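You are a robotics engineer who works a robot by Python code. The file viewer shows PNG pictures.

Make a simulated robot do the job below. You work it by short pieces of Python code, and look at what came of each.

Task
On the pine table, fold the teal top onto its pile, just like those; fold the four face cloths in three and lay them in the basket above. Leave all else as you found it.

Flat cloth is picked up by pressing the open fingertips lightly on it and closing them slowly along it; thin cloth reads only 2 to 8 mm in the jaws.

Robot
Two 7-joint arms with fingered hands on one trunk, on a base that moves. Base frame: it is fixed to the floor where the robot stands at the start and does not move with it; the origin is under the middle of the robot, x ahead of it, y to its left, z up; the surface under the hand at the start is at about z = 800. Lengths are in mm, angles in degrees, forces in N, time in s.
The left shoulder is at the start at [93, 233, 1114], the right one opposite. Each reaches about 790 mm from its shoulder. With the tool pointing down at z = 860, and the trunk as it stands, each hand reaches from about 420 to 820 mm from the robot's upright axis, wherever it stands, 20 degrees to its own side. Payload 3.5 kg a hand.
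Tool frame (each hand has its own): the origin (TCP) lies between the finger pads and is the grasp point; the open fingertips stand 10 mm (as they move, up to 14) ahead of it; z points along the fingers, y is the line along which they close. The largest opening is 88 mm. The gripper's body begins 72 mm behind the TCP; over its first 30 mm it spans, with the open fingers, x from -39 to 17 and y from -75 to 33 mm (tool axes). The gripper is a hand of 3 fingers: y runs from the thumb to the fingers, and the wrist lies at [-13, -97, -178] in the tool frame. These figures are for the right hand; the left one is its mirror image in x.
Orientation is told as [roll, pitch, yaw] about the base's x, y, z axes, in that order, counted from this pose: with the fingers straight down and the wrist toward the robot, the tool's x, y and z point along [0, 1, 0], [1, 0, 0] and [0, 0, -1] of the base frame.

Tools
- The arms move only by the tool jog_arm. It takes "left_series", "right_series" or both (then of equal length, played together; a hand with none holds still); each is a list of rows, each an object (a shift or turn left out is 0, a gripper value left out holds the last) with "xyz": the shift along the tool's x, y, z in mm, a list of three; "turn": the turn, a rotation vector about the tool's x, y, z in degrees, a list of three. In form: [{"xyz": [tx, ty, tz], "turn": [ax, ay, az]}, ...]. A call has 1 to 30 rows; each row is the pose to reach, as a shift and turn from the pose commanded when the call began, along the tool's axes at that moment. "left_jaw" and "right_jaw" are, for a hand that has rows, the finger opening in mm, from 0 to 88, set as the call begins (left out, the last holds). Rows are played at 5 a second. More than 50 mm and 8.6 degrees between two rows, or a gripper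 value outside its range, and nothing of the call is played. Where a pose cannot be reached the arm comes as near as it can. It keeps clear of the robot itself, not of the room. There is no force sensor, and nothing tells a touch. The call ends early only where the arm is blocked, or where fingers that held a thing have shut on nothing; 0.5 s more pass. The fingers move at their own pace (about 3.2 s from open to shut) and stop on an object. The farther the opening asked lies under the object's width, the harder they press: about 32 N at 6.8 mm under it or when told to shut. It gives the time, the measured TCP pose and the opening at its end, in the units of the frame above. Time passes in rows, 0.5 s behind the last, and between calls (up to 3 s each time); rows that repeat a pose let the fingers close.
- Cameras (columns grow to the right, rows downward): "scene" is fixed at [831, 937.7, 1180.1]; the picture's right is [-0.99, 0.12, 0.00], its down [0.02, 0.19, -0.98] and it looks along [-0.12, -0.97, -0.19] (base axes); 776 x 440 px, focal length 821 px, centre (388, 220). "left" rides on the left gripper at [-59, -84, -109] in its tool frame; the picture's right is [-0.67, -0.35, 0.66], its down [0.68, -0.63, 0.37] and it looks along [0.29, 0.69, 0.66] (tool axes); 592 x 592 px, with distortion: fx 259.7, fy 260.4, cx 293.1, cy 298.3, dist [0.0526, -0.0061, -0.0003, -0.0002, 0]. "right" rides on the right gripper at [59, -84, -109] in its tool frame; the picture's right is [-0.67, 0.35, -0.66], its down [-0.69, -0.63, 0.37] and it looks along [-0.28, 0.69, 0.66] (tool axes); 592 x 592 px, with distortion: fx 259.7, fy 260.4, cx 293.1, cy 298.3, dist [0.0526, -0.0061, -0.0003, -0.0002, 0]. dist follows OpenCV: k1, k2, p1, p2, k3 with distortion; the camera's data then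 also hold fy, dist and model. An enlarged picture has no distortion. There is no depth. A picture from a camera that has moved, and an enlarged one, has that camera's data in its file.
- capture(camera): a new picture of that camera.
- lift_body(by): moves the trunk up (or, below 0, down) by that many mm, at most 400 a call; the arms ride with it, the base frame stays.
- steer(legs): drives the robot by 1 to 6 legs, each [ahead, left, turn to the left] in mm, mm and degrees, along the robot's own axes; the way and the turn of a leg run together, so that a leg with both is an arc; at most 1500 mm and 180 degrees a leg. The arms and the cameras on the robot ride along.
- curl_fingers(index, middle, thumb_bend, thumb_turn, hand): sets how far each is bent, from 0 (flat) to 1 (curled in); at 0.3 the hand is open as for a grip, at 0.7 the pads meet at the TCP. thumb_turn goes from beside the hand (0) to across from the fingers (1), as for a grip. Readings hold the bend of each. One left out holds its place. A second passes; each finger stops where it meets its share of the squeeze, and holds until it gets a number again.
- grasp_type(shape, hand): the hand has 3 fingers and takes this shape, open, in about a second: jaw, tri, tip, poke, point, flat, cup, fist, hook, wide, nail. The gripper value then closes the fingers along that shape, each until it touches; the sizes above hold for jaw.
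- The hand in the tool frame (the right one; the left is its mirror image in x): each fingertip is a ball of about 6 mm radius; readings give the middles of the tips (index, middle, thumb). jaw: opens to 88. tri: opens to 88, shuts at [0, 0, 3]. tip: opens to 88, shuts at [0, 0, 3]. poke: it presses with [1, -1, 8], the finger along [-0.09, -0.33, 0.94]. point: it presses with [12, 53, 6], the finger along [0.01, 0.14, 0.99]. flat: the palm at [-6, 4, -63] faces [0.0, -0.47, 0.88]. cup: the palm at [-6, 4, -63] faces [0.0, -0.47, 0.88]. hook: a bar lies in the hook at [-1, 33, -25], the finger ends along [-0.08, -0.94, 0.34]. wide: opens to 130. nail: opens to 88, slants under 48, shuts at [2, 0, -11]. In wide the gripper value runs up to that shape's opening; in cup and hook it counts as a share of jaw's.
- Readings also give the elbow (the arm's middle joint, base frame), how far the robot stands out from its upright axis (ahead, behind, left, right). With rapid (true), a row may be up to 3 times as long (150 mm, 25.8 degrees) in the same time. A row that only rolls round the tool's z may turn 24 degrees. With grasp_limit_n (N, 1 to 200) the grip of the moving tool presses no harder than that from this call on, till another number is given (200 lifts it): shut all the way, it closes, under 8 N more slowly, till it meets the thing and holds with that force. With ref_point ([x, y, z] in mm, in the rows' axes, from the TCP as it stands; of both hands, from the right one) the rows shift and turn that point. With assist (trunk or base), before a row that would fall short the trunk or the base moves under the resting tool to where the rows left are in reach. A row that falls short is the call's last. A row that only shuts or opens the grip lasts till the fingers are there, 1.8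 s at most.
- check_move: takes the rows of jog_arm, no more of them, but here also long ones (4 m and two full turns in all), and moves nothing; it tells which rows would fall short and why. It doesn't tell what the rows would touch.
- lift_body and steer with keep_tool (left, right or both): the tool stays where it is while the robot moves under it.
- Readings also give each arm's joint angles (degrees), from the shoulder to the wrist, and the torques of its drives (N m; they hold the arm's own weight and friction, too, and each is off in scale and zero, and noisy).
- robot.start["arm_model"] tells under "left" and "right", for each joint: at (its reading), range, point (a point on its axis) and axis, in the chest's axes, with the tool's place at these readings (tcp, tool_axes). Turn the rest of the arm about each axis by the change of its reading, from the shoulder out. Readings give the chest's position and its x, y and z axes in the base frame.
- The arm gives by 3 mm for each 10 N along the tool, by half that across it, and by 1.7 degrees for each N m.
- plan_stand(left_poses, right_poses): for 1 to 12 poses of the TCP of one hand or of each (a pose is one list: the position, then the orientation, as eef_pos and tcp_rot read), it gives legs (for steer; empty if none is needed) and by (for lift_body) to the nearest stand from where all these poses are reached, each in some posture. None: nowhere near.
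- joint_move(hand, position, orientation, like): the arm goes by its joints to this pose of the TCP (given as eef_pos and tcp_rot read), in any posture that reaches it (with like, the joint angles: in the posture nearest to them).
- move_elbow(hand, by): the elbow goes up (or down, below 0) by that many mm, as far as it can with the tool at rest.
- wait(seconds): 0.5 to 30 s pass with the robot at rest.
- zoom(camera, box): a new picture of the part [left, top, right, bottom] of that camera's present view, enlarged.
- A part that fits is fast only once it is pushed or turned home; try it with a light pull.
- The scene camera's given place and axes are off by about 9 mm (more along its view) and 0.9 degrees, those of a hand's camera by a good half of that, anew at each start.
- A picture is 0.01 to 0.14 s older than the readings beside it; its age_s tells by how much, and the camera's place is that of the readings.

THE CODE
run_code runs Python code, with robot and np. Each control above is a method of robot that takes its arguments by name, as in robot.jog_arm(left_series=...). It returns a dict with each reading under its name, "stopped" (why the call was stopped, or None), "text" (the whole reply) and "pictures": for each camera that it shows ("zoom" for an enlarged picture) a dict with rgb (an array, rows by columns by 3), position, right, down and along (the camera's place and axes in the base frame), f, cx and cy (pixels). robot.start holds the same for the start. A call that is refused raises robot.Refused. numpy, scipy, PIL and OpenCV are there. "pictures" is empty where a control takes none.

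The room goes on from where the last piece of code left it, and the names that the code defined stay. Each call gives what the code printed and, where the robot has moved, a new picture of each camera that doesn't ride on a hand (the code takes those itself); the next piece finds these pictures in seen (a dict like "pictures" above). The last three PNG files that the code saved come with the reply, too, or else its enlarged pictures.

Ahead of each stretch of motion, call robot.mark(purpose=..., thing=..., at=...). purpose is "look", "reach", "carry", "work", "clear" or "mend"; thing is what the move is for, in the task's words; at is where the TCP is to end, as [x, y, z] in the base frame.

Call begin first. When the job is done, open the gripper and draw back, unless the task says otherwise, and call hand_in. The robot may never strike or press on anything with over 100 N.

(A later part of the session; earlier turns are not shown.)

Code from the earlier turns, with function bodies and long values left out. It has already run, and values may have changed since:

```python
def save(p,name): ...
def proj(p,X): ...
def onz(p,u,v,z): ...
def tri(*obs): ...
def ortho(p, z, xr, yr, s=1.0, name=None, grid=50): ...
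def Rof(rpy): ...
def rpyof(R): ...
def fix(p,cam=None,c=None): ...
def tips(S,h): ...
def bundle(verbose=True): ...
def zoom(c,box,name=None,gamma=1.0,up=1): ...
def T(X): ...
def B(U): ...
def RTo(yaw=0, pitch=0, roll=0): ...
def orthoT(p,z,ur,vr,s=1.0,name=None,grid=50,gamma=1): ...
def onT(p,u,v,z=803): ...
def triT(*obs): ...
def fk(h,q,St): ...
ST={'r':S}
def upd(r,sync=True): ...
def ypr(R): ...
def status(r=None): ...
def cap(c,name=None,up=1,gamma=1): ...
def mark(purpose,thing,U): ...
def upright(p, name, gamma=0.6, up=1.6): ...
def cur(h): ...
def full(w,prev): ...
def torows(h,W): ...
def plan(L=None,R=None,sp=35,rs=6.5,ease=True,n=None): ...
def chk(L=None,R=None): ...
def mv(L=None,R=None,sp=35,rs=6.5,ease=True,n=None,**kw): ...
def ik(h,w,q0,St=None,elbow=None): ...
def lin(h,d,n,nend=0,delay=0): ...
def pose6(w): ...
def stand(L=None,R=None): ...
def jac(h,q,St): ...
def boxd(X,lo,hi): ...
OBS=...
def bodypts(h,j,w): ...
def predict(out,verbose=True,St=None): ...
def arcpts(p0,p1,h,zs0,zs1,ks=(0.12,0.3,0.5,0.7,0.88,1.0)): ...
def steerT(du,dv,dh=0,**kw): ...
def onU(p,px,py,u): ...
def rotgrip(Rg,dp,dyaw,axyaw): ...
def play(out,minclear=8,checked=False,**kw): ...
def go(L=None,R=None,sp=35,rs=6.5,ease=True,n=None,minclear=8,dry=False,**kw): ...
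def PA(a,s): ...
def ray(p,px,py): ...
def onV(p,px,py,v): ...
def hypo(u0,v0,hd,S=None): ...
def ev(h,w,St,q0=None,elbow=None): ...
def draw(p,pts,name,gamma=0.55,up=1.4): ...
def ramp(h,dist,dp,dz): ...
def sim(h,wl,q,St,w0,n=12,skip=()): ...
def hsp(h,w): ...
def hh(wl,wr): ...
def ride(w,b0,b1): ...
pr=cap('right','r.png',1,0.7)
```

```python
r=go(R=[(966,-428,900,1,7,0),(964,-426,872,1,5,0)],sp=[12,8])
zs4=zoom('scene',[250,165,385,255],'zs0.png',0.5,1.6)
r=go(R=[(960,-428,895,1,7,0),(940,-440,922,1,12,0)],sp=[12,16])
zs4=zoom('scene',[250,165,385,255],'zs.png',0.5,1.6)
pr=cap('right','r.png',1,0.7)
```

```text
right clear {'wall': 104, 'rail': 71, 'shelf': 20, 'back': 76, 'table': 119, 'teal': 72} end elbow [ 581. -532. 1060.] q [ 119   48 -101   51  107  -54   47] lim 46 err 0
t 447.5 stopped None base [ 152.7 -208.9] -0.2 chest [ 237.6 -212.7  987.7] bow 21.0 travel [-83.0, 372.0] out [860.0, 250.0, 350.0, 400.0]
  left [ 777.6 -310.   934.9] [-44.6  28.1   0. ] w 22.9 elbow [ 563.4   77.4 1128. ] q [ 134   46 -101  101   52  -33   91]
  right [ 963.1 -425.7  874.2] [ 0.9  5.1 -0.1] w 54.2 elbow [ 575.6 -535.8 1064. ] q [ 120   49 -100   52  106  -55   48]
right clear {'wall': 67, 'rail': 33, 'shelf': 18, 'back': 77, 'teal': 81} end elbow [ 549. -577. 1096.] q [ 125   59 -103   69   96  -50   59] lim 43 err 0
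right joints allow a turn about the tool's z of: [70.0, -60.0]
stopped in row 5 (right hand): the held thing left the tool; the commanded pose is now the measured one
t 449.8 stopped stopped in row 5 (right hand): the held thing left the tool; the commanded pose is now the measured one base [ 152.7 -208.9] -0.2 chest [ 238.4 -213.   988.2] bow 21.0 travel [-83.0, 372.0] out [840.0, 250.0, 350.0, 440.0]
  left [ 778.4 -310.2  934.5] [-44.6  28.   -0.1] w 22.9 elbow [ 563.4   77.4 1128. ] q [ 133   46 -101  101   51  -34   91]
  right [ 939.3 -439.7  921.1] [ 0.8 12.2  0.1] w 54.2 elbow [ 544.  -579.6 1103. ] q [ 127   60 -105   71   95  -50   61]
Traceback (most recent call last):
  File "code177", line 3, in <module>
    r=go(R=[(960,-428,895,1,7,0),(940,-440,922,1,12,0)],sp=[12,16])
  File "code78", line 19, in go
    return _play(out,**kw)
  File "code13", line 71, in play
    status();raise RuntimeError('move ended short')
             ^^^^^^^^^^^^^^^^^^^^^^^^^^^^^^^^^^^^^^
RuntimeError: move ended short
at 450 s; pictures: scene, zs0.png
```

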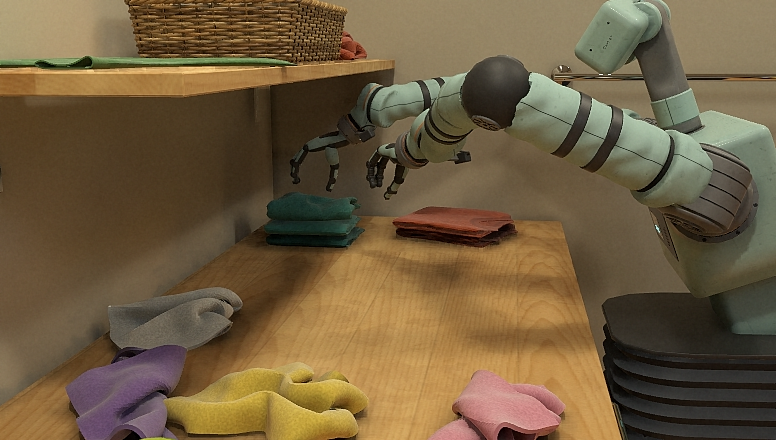

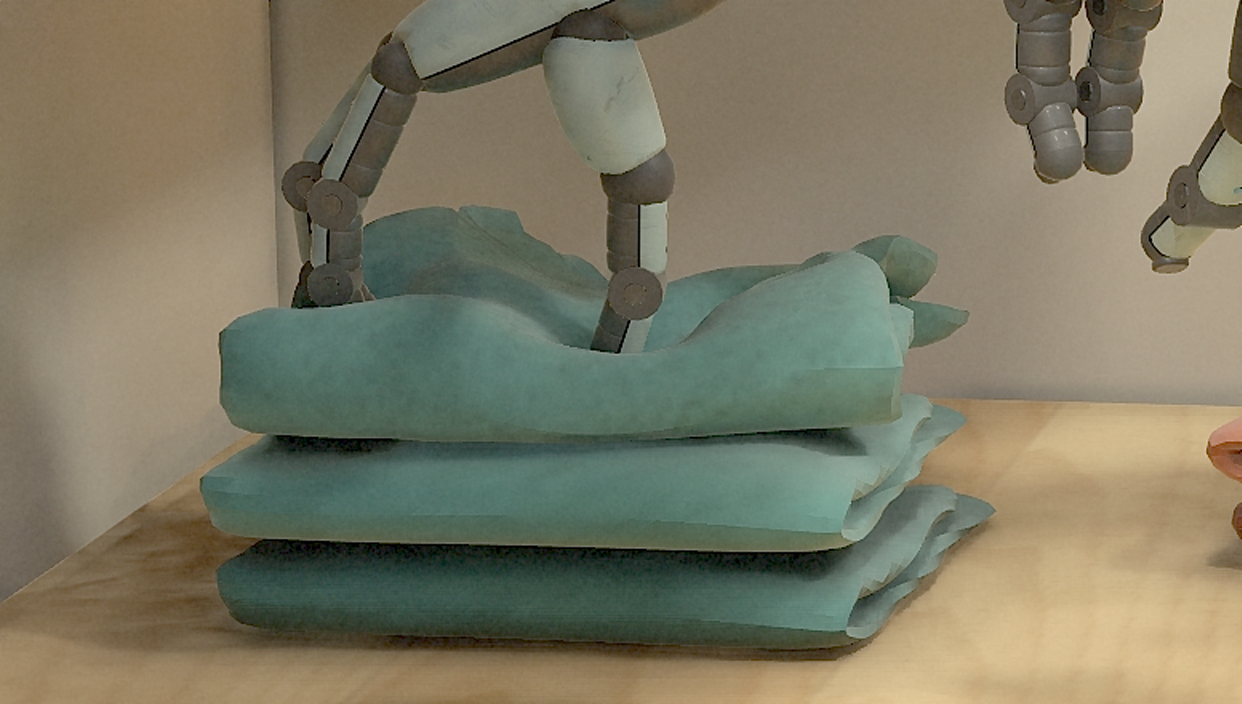

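```python
zs4=zoom('scene',[250,165,385,255],'zs.png',0.5,1.6)
pr=cap('right',None);pl=cap('left',None)
orthoT(pr,880,(800,1080),(-620,-340),3.2,'or.png',gamma=0.55)
zl=zoom('left',[220,180,480,440],'zl.png',0.5,1.6)
```

```text
at 450 s; pictures: zs.png, or.png, zl.png
```

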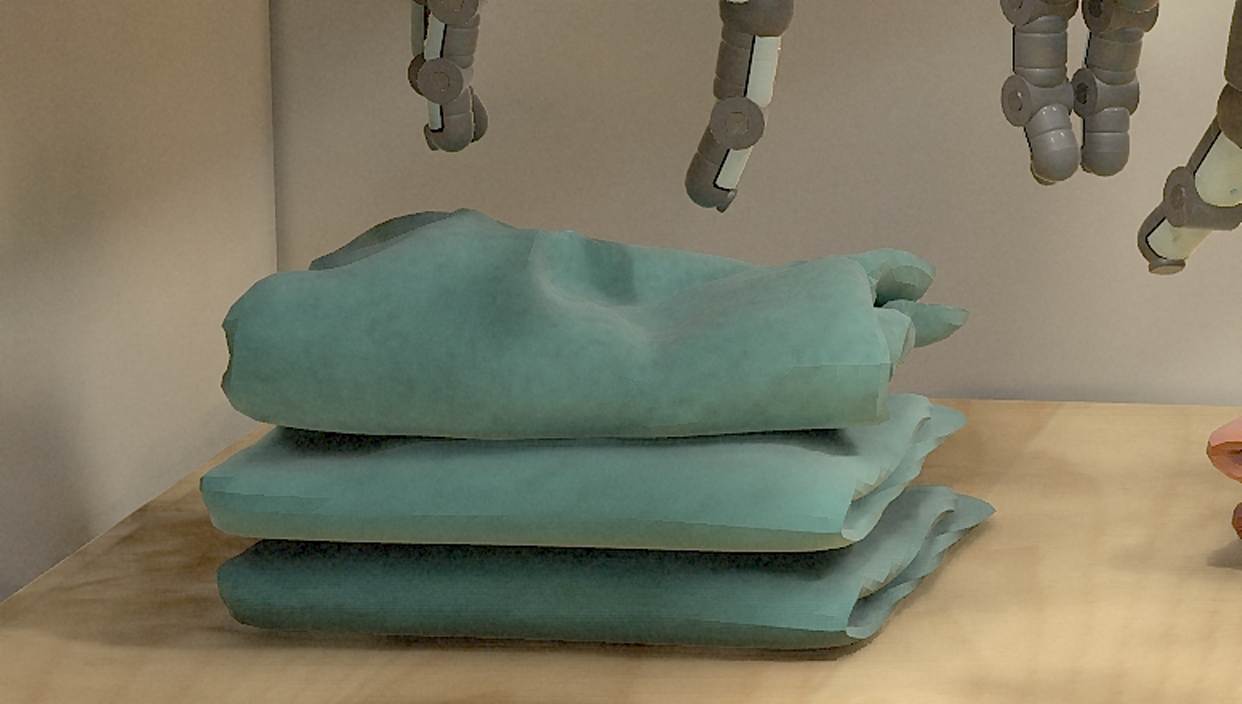

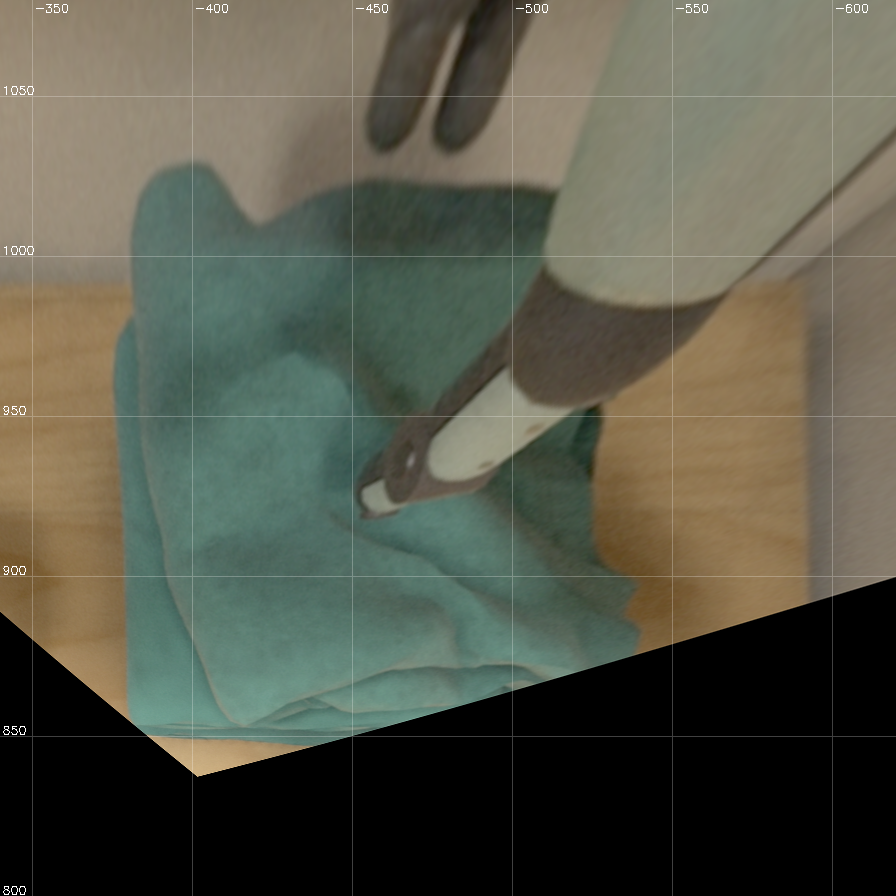

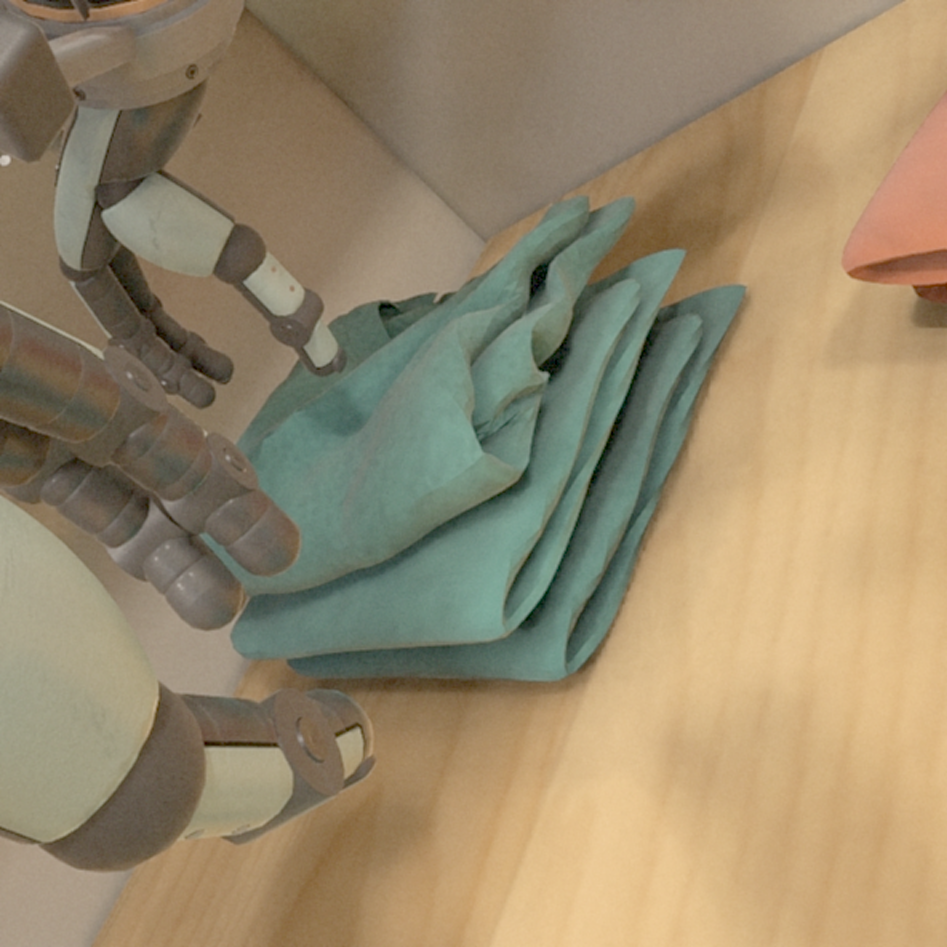

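```python
r=go(R=[(934,-442,902,1,5,0),(932,-442,875,1,1,0)],sp=[12,9],quiet=True)
mark('clear','folded teal top',[860,-380,925])
try:
    r=go(R=[(932,-441,897,1,4,0),(925,-432,918,1,11,0)],sp=[12,14])
except RuntimeError as e: print(e)
zs4=zoom('scene',[250,165,385,255],'zs.png',0.5,1.6)
pr=cap('right','r.png',1,0.7)
```

```text
right clear {'wall': 71, 'rail': 37, 'shelf': 18, 'back': 104, 'teal': 73} end elbow [ 566. -560. 1077.] q [ 122   55 -103   60  110  -57   50] lim 42 err 0
right clear {'wall': 63, 'rail': 27, 'shelf': 20, 'back': 104, 'teal': 83} end elbow [ 544. -582. 1104.] q [ 127   61 -105   74   95  -51   63] lim 42 err 0
t 452.9 stopped None base [ 152.7 -208.9] -0.2 chest [ 238.4 -213.   988.2] bow 21.0 travel [-83.0, 372.0] out [820.0, 250.0, 350.0, 450.0]
  left [ 778.5 -310.1  934.4] [-44.6  28.   -0.1] w 22.9 elbow [ 563.4   77.4 1128. ] q [ 133   46 -101  101   51  -34   91]
  right [ 925.3 -432.2  917.9] [ 1.1 10.9  0.1] w 56.5 elbow [ 540.  -583.9 1109. ] q [ 128   61 -106   74   95  -51   64]
at 453 s; pictures: scene, zs.png, r.png
```

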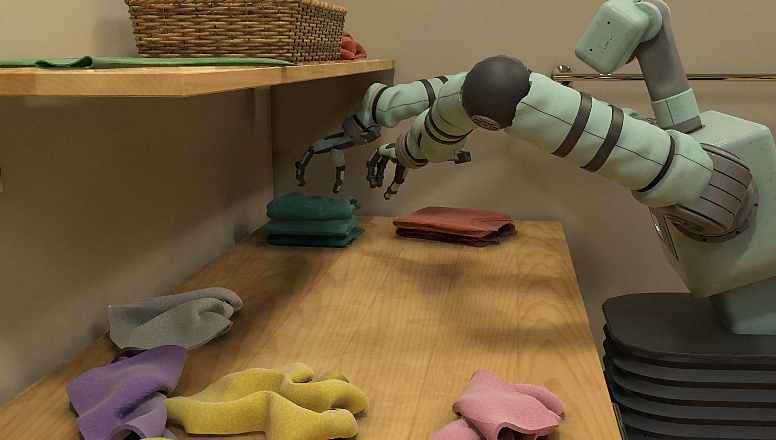

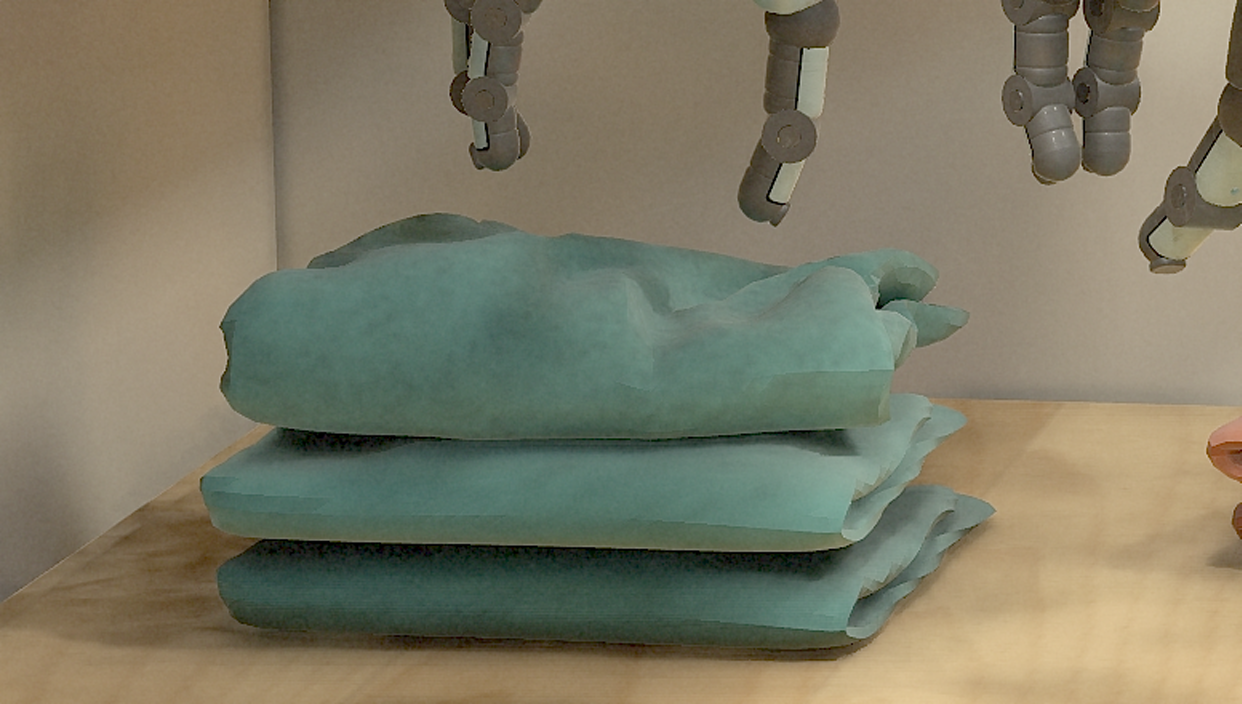

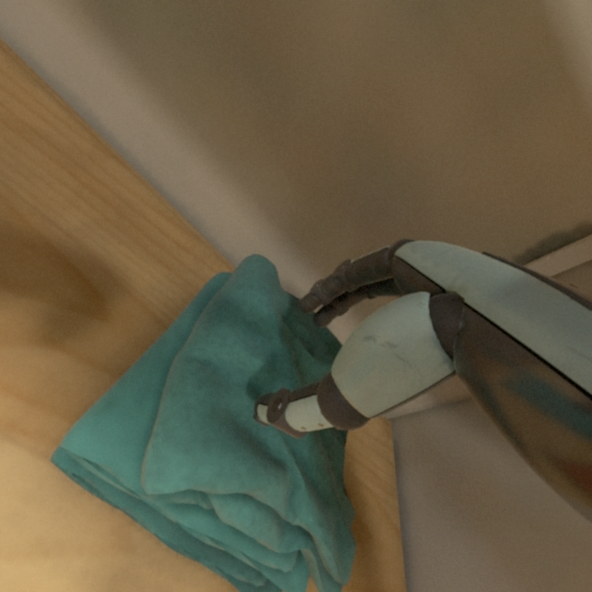

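```python
zb=zoom('scene',[110,0,380,110],'zb.png',0.7,1.6)
zg=zoom('scene',[90,265,270,375],'zg.png',0.7,1.4)
zy=zoom('scene',[50,330,400,440],'zy.png',0.7,1.8)
```

```text
at 453 s; pictures: zb.png, zg.png, zy.png
```

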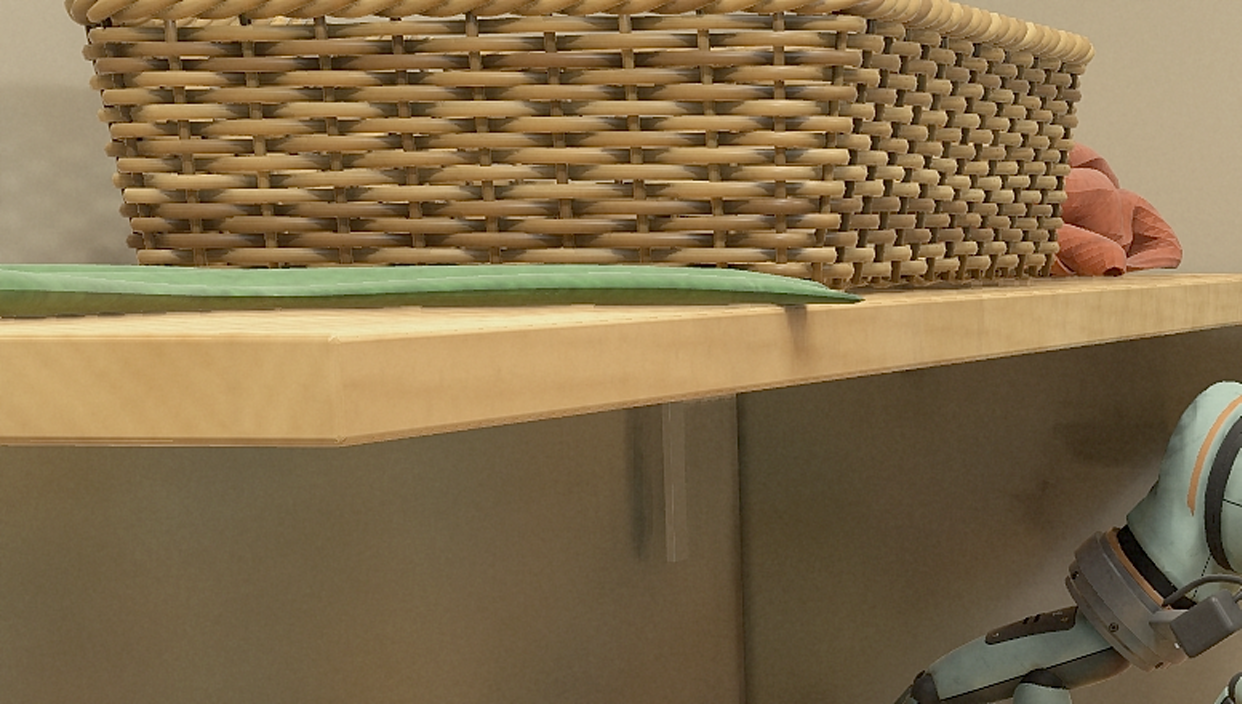

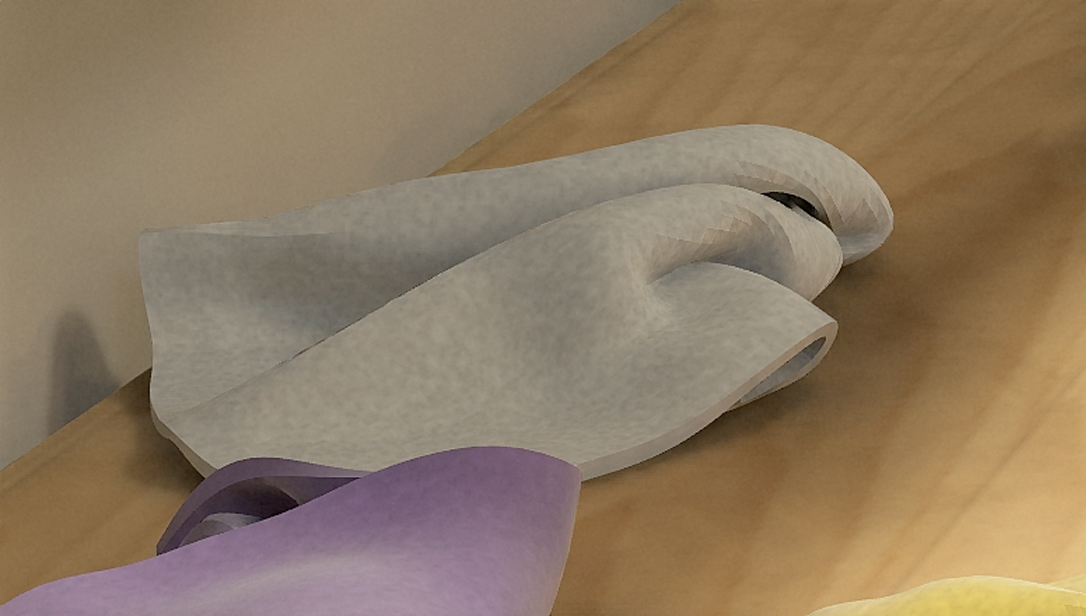

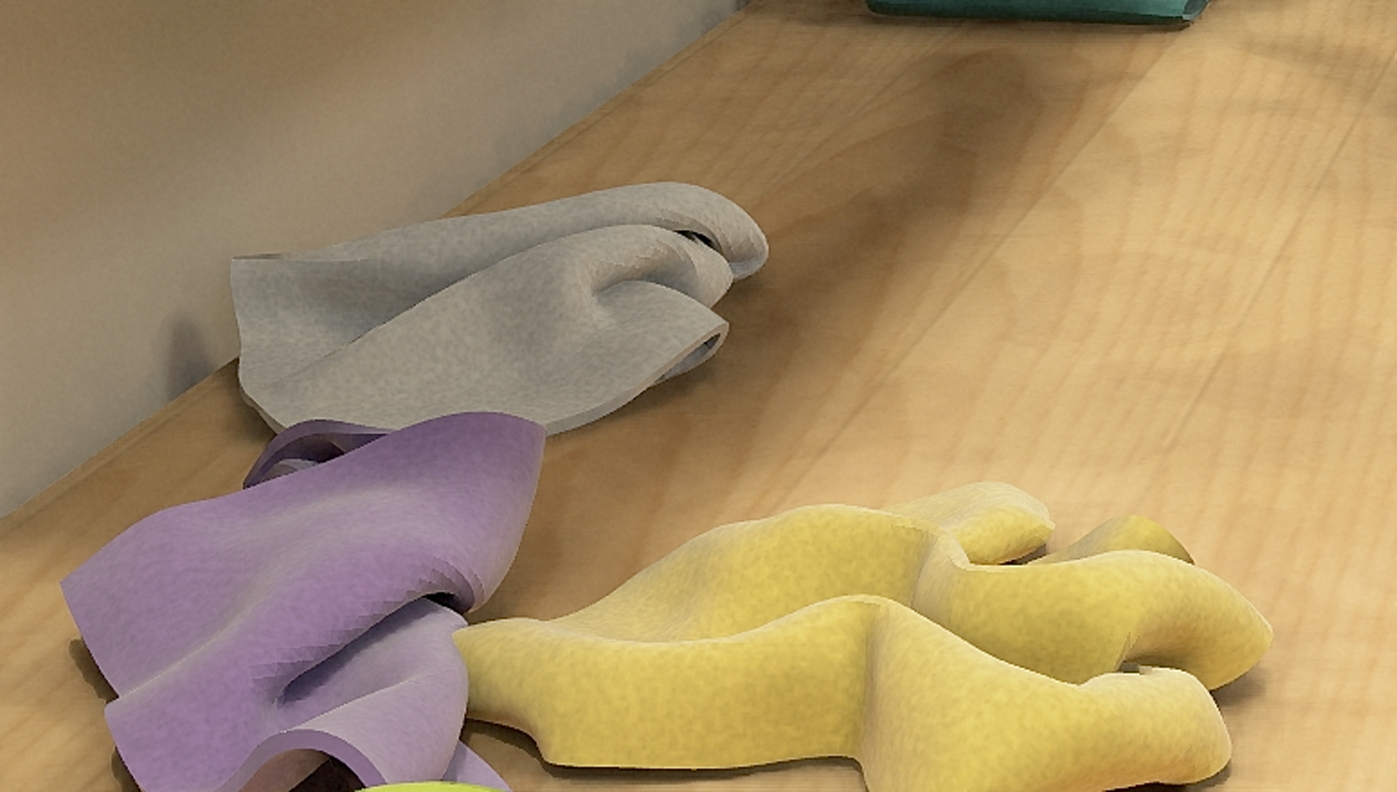

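```python
OBS['teal']=([845,-555,800],[1030,-378,902])
mark('reach','grey face cloth',[900,90,930])
r=steerT(0,170,0)
L=[(810,-30,935,-22,18,0),(850,100,935,0,12,0)];R=[(885,-200,925,8,10,0),(830,-130,930,22,8,0)]
r=go(L=L,R=R,sp=32,lj=40,rj=40)
pl=cap('left','l.png',1.5,0.7);pr=cap('right','r.png',1.5,0.7)
orthoT(pl,820,(800,1090),(-80,500),2,'ol.png',gamma=0.6)
```

```text
t 454.9 stopped None base [153.2 -43. ] 0.0 chest [237.5 -44.9 988.3] bow 21.0 travel [-83.0, 371.0] out [820.0, 250.0, 350.0, 450.0]
  left [ 777.6 -140.8  934.6] [-44.5  28.   -0. ] w 22.9 elbow [ 562.2  246.  1128. ] q [ 133   46 -101  101   51  -34   92]
  right [ 924.5 -262.5  918.4] [ 1.2 10.8  0.1] w 56.5 elbow [ 539.7 -415.  1109. ] q [ 128   61 -106   75   95  -51   64]
left clear {'shelf': 66} end elbow [ 520.  306. 1166.] q [ 144   59 -119   95   88  -55   92] lim 26 err 0
right clear {'shelf': 22} end elbow [ 537. -403. 1132.] q [ 134   60 -103   93   97  -52   63] lim 36 err 0
t 457.7 stopped None base [153.3 -43.1] 0.0 chest [237.1 -44.1 988.6] bow 21.0 travel [-83.0, 371.0] out [740.0, 250.0, 430.0, 430.0]
  left [849.9 101.  934.4] [ 0.1 11.8 -0.3] w 38.9 elbow [ 514.8  309.8 1167. ] q [ 144   60 -118   96   88  -56   92]
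  right [ 831.  -129.7  929.7] [21.7  8.1 -0.2] w 40.0 elbow [ 533.4 -403.3 1134. ] q [ 134   60 -102   94   97  -52   64]
at 458 s; pictures: scene, l.png, r.png, ol.png
```

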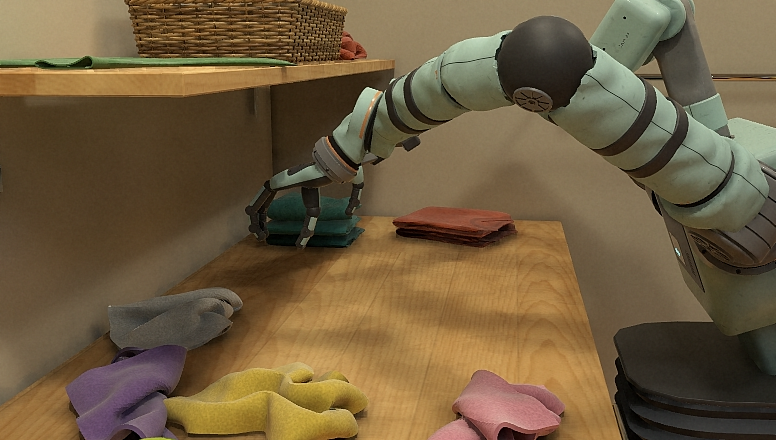

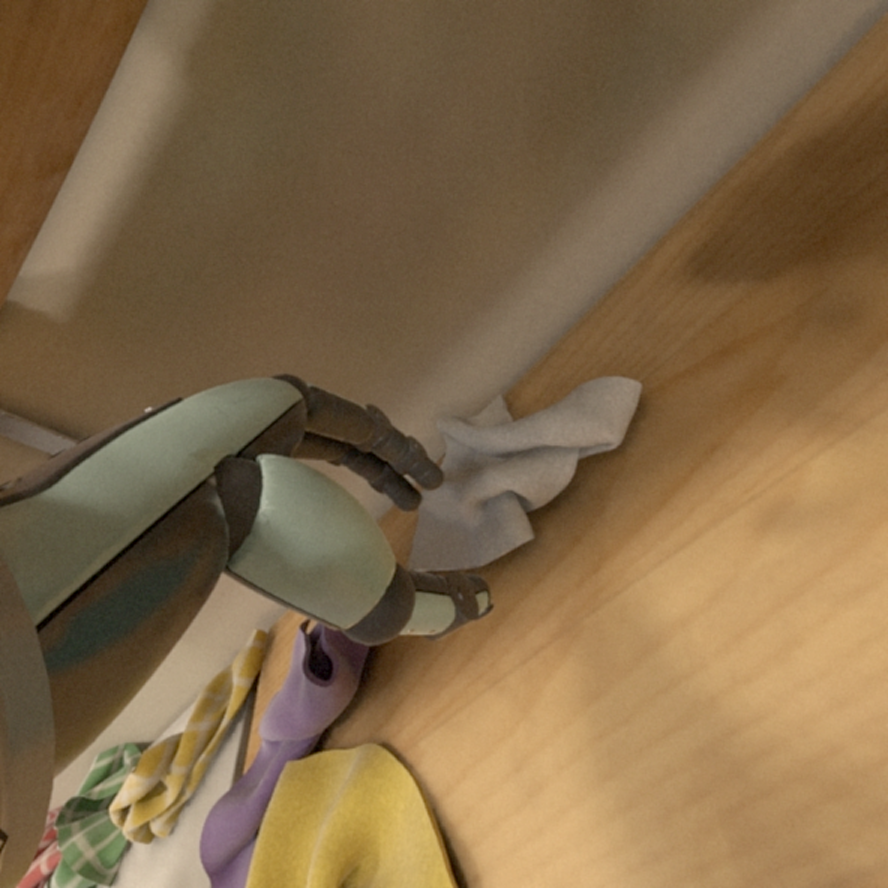

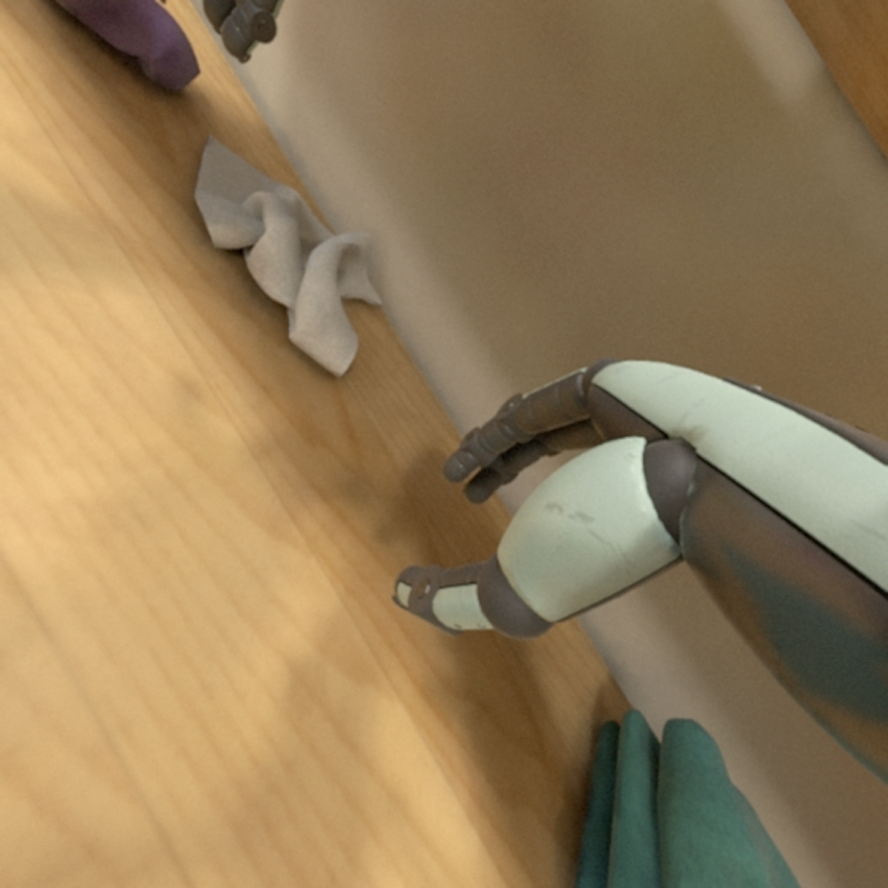

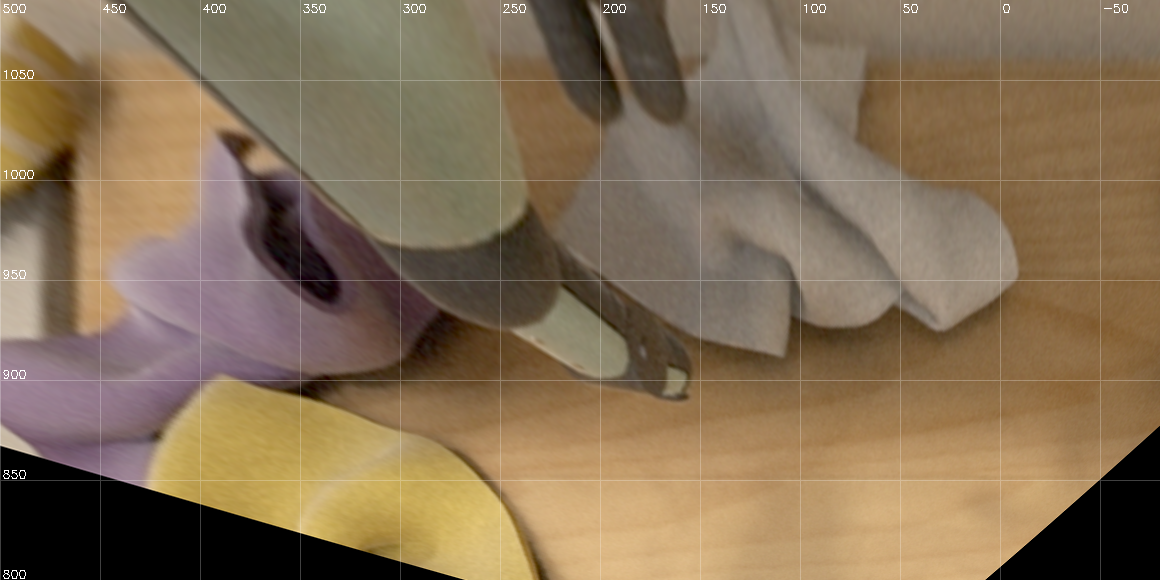

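```python
zl=zoom('left',[260,230,440,410],'zl.png',0.55,1.5)
zr=zoom('right',[105,80,285,260],'zr.png',0.55,1.5)
orthoT(zr,812,(880,1090),(-40,280),3.5,'or.png',gamma=0.55)
```

```text
at 458 s; pictures: zl.png, zr.png, or.png
```

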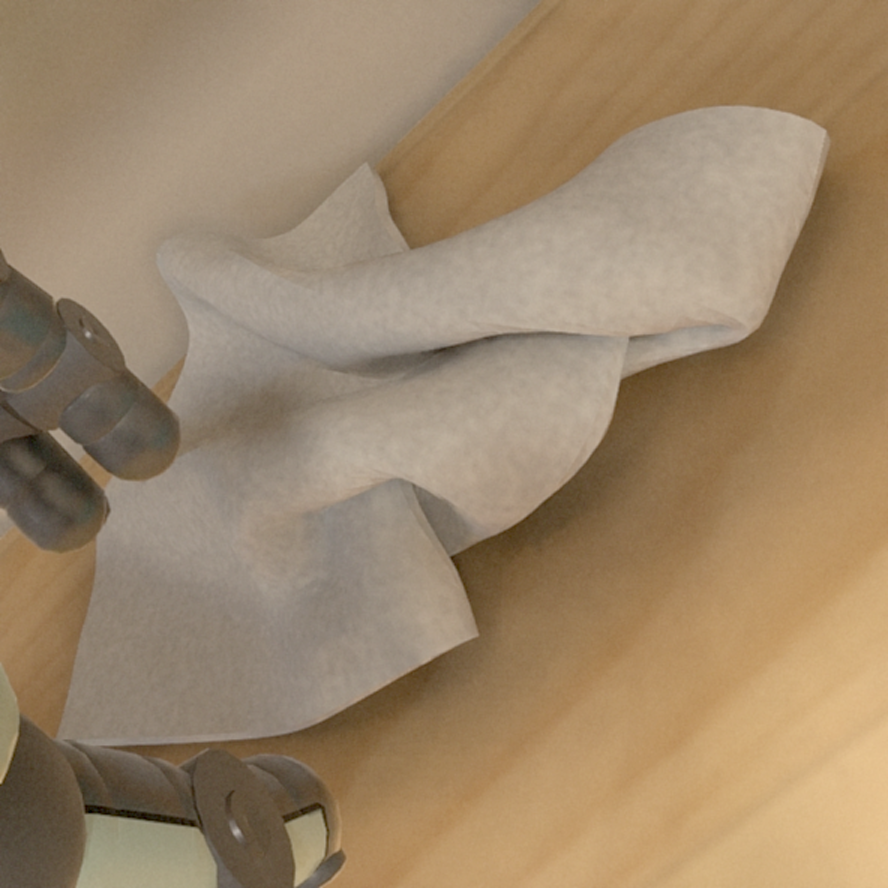

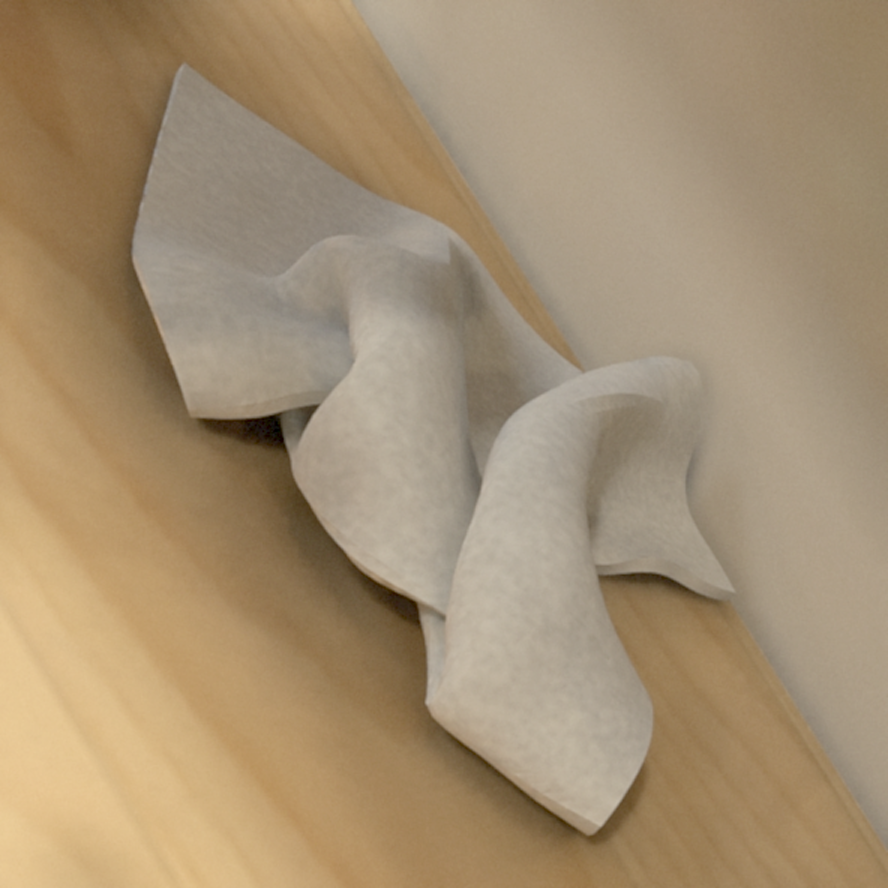

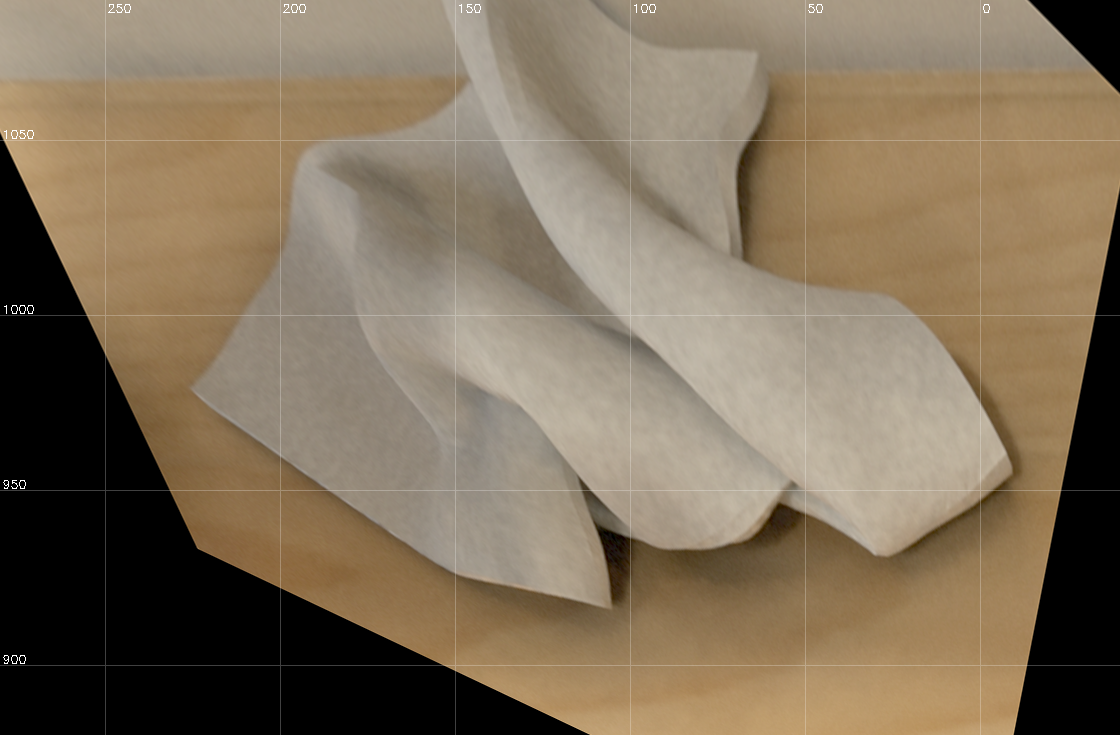

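```python
g=1/1.5
print('A',triT((zl,58*g,741*g),(zr,183*g,65*g)))
print('kink',triT((zl,478*g,636*g),(zr,190*g,416*g)))
print('B',triT((zl,366*g,162*g),(zr,735*g,592*g)))
print('tipR',triT((zl,828*g,132*g),(zr,594*g,832*g)))
print('edgeAD',onT(zl,290*g,732*g,804),onT(zr,133*g,258*g,804),'edgeAB',onT(zl,96*g,560*g,804),onT(zr,360*g,188*g,804))
```

```text
A (array([990.2, 239.3, 802.8]), [0.5, 0.5])
kink (array([924. , 113.8, 803.8]), [0.1, 0.1])
B (array([1087.2,   69.3,  805.2]), [0.2, 0.2])
tipR (array([955.8,  -9.6, 814.2]), [0.5, 0.5])
edgeAD [937.5 166.1 804. ] [934.4 159.6 804. ] edgeAB [1038.4  209.6  804. ] [1028.2  210.3  804. ]
at 458 s; pictures: none, as the robot has not moved
```

```python
mark('reach','corner of the grey face cloth',[980,211,811])
r=go(L=[(930,170,895,-8,10,0),(979,210,845,-15,6,0),(980,211,822,-15,6,0),(980,211,810,-15,6,0)],sp=[32,28,14,8],lj=33)
print([T(t).round(1) for t in tips(ST['r'],'left')])
zl=zoom('left',[200,240,420,460],'zl.png',0.55,1.3)
zg=zoom('scene',[90,265,270,375],'zg.png',0.7,1.2)
```

```text
left clear {'shelf': 37, 'back': 62, 'table': 58, 'pink': 72, 'yellow': 25} end elbow [ 587.  277. 1006.] q [108  46 -95  34 127 -46   5] lim 29 err 0
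t 460.2 stopped None base [153.3 -43.1] 0.0 chest [235.9 -44.2 989. ] bow 20.9 travel [-83.0, 371.0] out [880.0, 250.0, 390.0, 430.0]
  left [981.  212.1 812.6] [-14.8   6.1   0. ] w 32.5 elbow [ 583.8  280.9 1007. ] q [108  46 -92  36 123 -47   6]
  right [ 829.5 -129.9  930.6] [21.7  8.2 -0.2] w 40.0 elbow [ 532.4 -403.5 1135. ] q [ 134   60 -102   94   97  -52   64]
[array([1001.8,  201. ,  811.6]), array([1003.9,  215.7,  811. ]), array([959.6, 218.5, 807.9])]
at 460 s; pictures: scene, zl.png, zg.png
```

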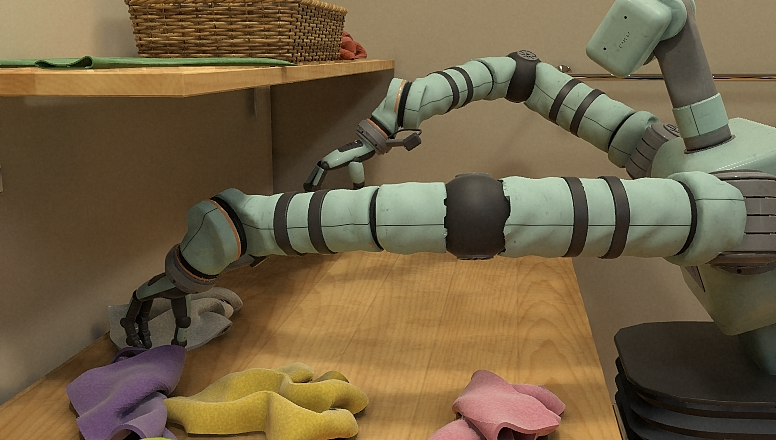

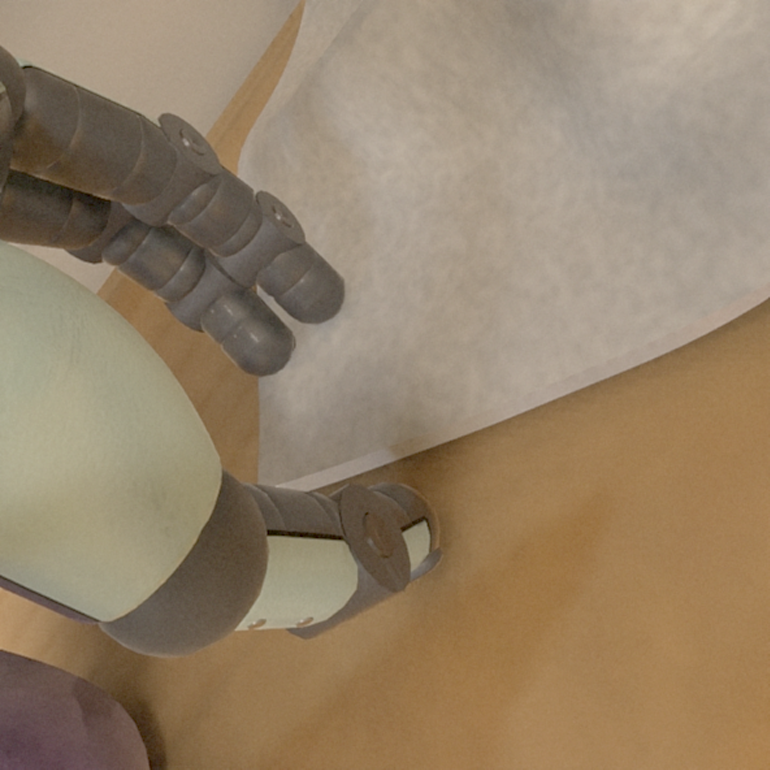

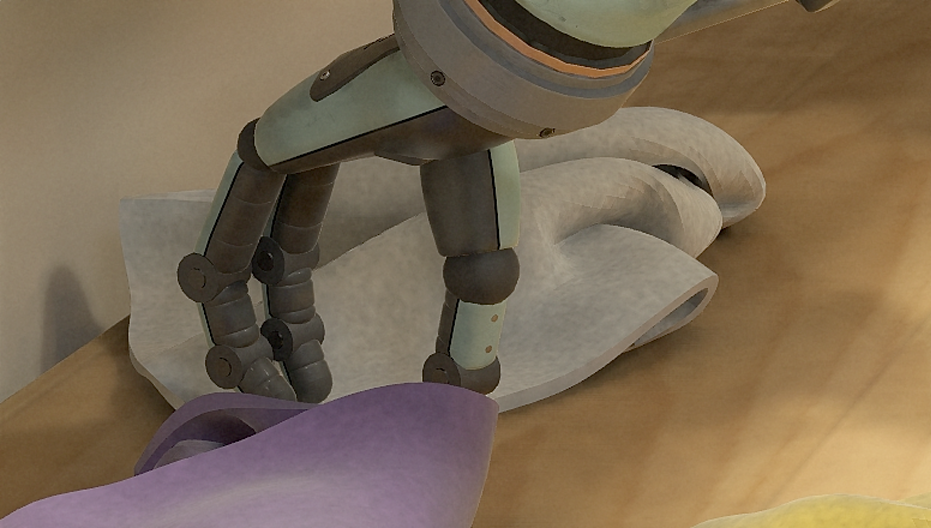

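```python
kk=np.array([1,2,3,4,5,6,6,6,6])/6.
pp=np.array([0.08,0.2,0.38,0.62,0.85,1,1,1,1])
def ramp(h,dist,dp,dz):
    w=cur(h);a=np.radians(w[3]);W=np.tile(w,(len(kk),1))
    W[:,0]+=dist*np.cos(a)*kk;W[:,1]+=dist*np.sin(a)*kk;W[:,4]+=dp*pp;W[:,2]+=dz*pp
    return W
oc={'left':ramp('left',14,15,-2)};print(predict(oc))
mark('carry','grey face cloth',[700,120,1150])
r=play(oc,lj=0,lim=18,minclear=0)
c=cur('left')
r=go(L=[(c[0]-12,c[1]-3,850)],sp=12,minclear=0)
zl=zoom('left',[200,240,420,460],'zl.png',0.55,1.3)
zg=zoom('scene',[90,255,270,375],'zg.png',0.7,1.2)
```

```text
left clear {'shelf': 113, 'back': 61, 'table': 57, 'pink': 67, 'yellow': 2} end elbow [ 573.  313. 1002.] q [105  52 -97  49 109 -20  10] lim 32 err 0
2.186574807667057
t 462.4 stopped None base [153.4 -43.1] 0.0 chest [236.4 -44.5 987.9] bow 21.0 travel [-83.0, 371.0] out [860.0, 250.0, 430.0, 430.0]
  left [994.6 208.3 812.1] [-15.3  21.2   0. ] w 0.0 elbow [ 570.2  315.5 1012. ] q [ 108   54 -100   51  112  -19   10]
  right [ 830.2 -130.2  929.9] [21.7  8.1 -0.2] w 40.0 elbow [ 533.4 -403.3 1133. ] q [ 134   60 -102   94   97  -52   64]
left clear {'shelf': 103, 'back': 67, 'table': 64, 'pink': 75, 'yellow': 9} end elbow [ 564.  324. 1044.] q [ 114   57 -106   57  108  -20   19] lim 41 err 0
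t 464.6 stopped None base [153.3 -43.1] 0.0 chest [237.8 -43.9 987.8] bow 21.1 travel [-83.0, 371.0] out [860.0, 250.0, 440.0, 430.0]
  left [981.7 204.5 849.9] [-14.8  21.    0. ] w 0.0 elbow [ 558.8  327.  1050. ] q [ 115   58 -107   60  105  -20   22]
  right [ 830.5 -129.6  930. ] [21.7  8.1 -0.2] w 40.0 elbow [ 532.4 -403.5 1134. ] q [ 134   60 -102   94   97  -53   64]
at 465 s; pictures: scene, zl.png, zg.png
```

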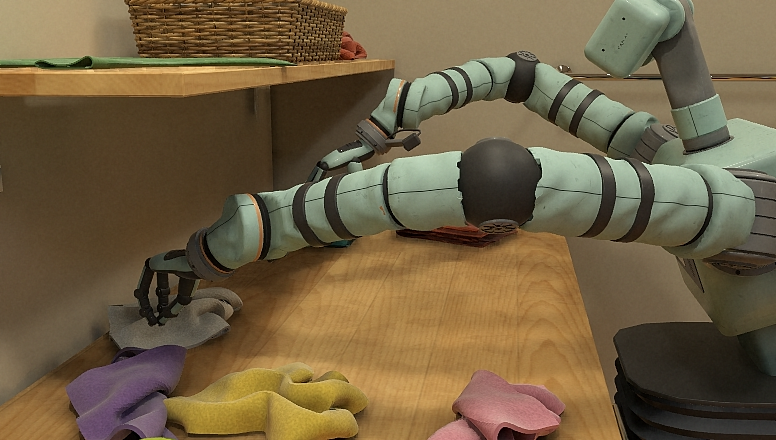

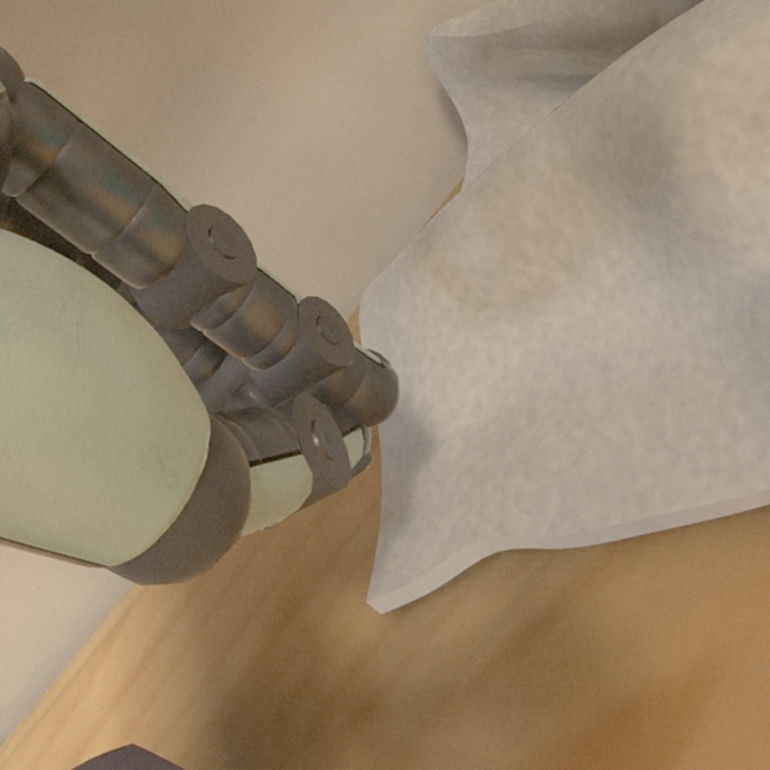

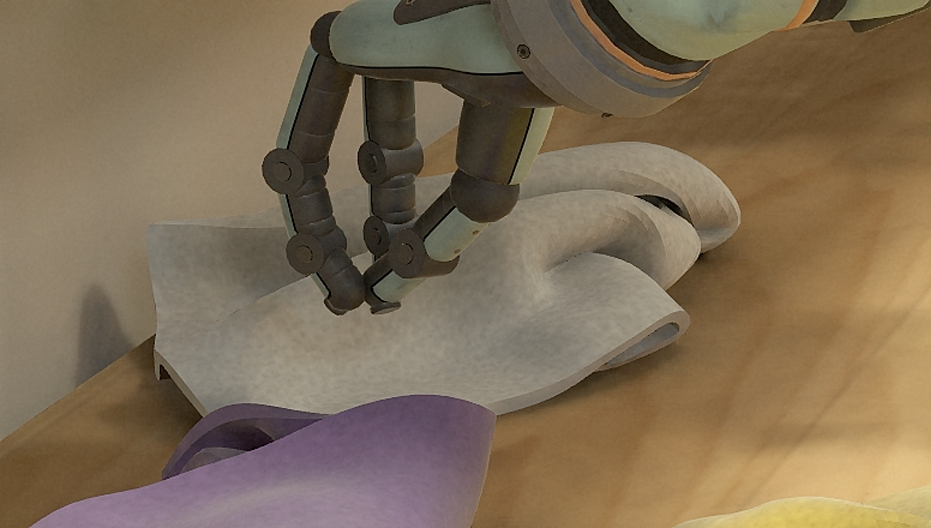

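```python
pl=cap('left',None);pr=cap('right',None)
zr=zoom('right',[105,60,285,260],'zr.png',0.55,1.5)
orthoT(zr,804,(880,1090),(20,290),4,'or.png',gamma=0.55)
orthoT(pl,804,(880,1090),(20,290),4,'ol.png',gamma=0.55)
```

```text
at 465 s; pictures: zr.png, or.png, ol.png
```

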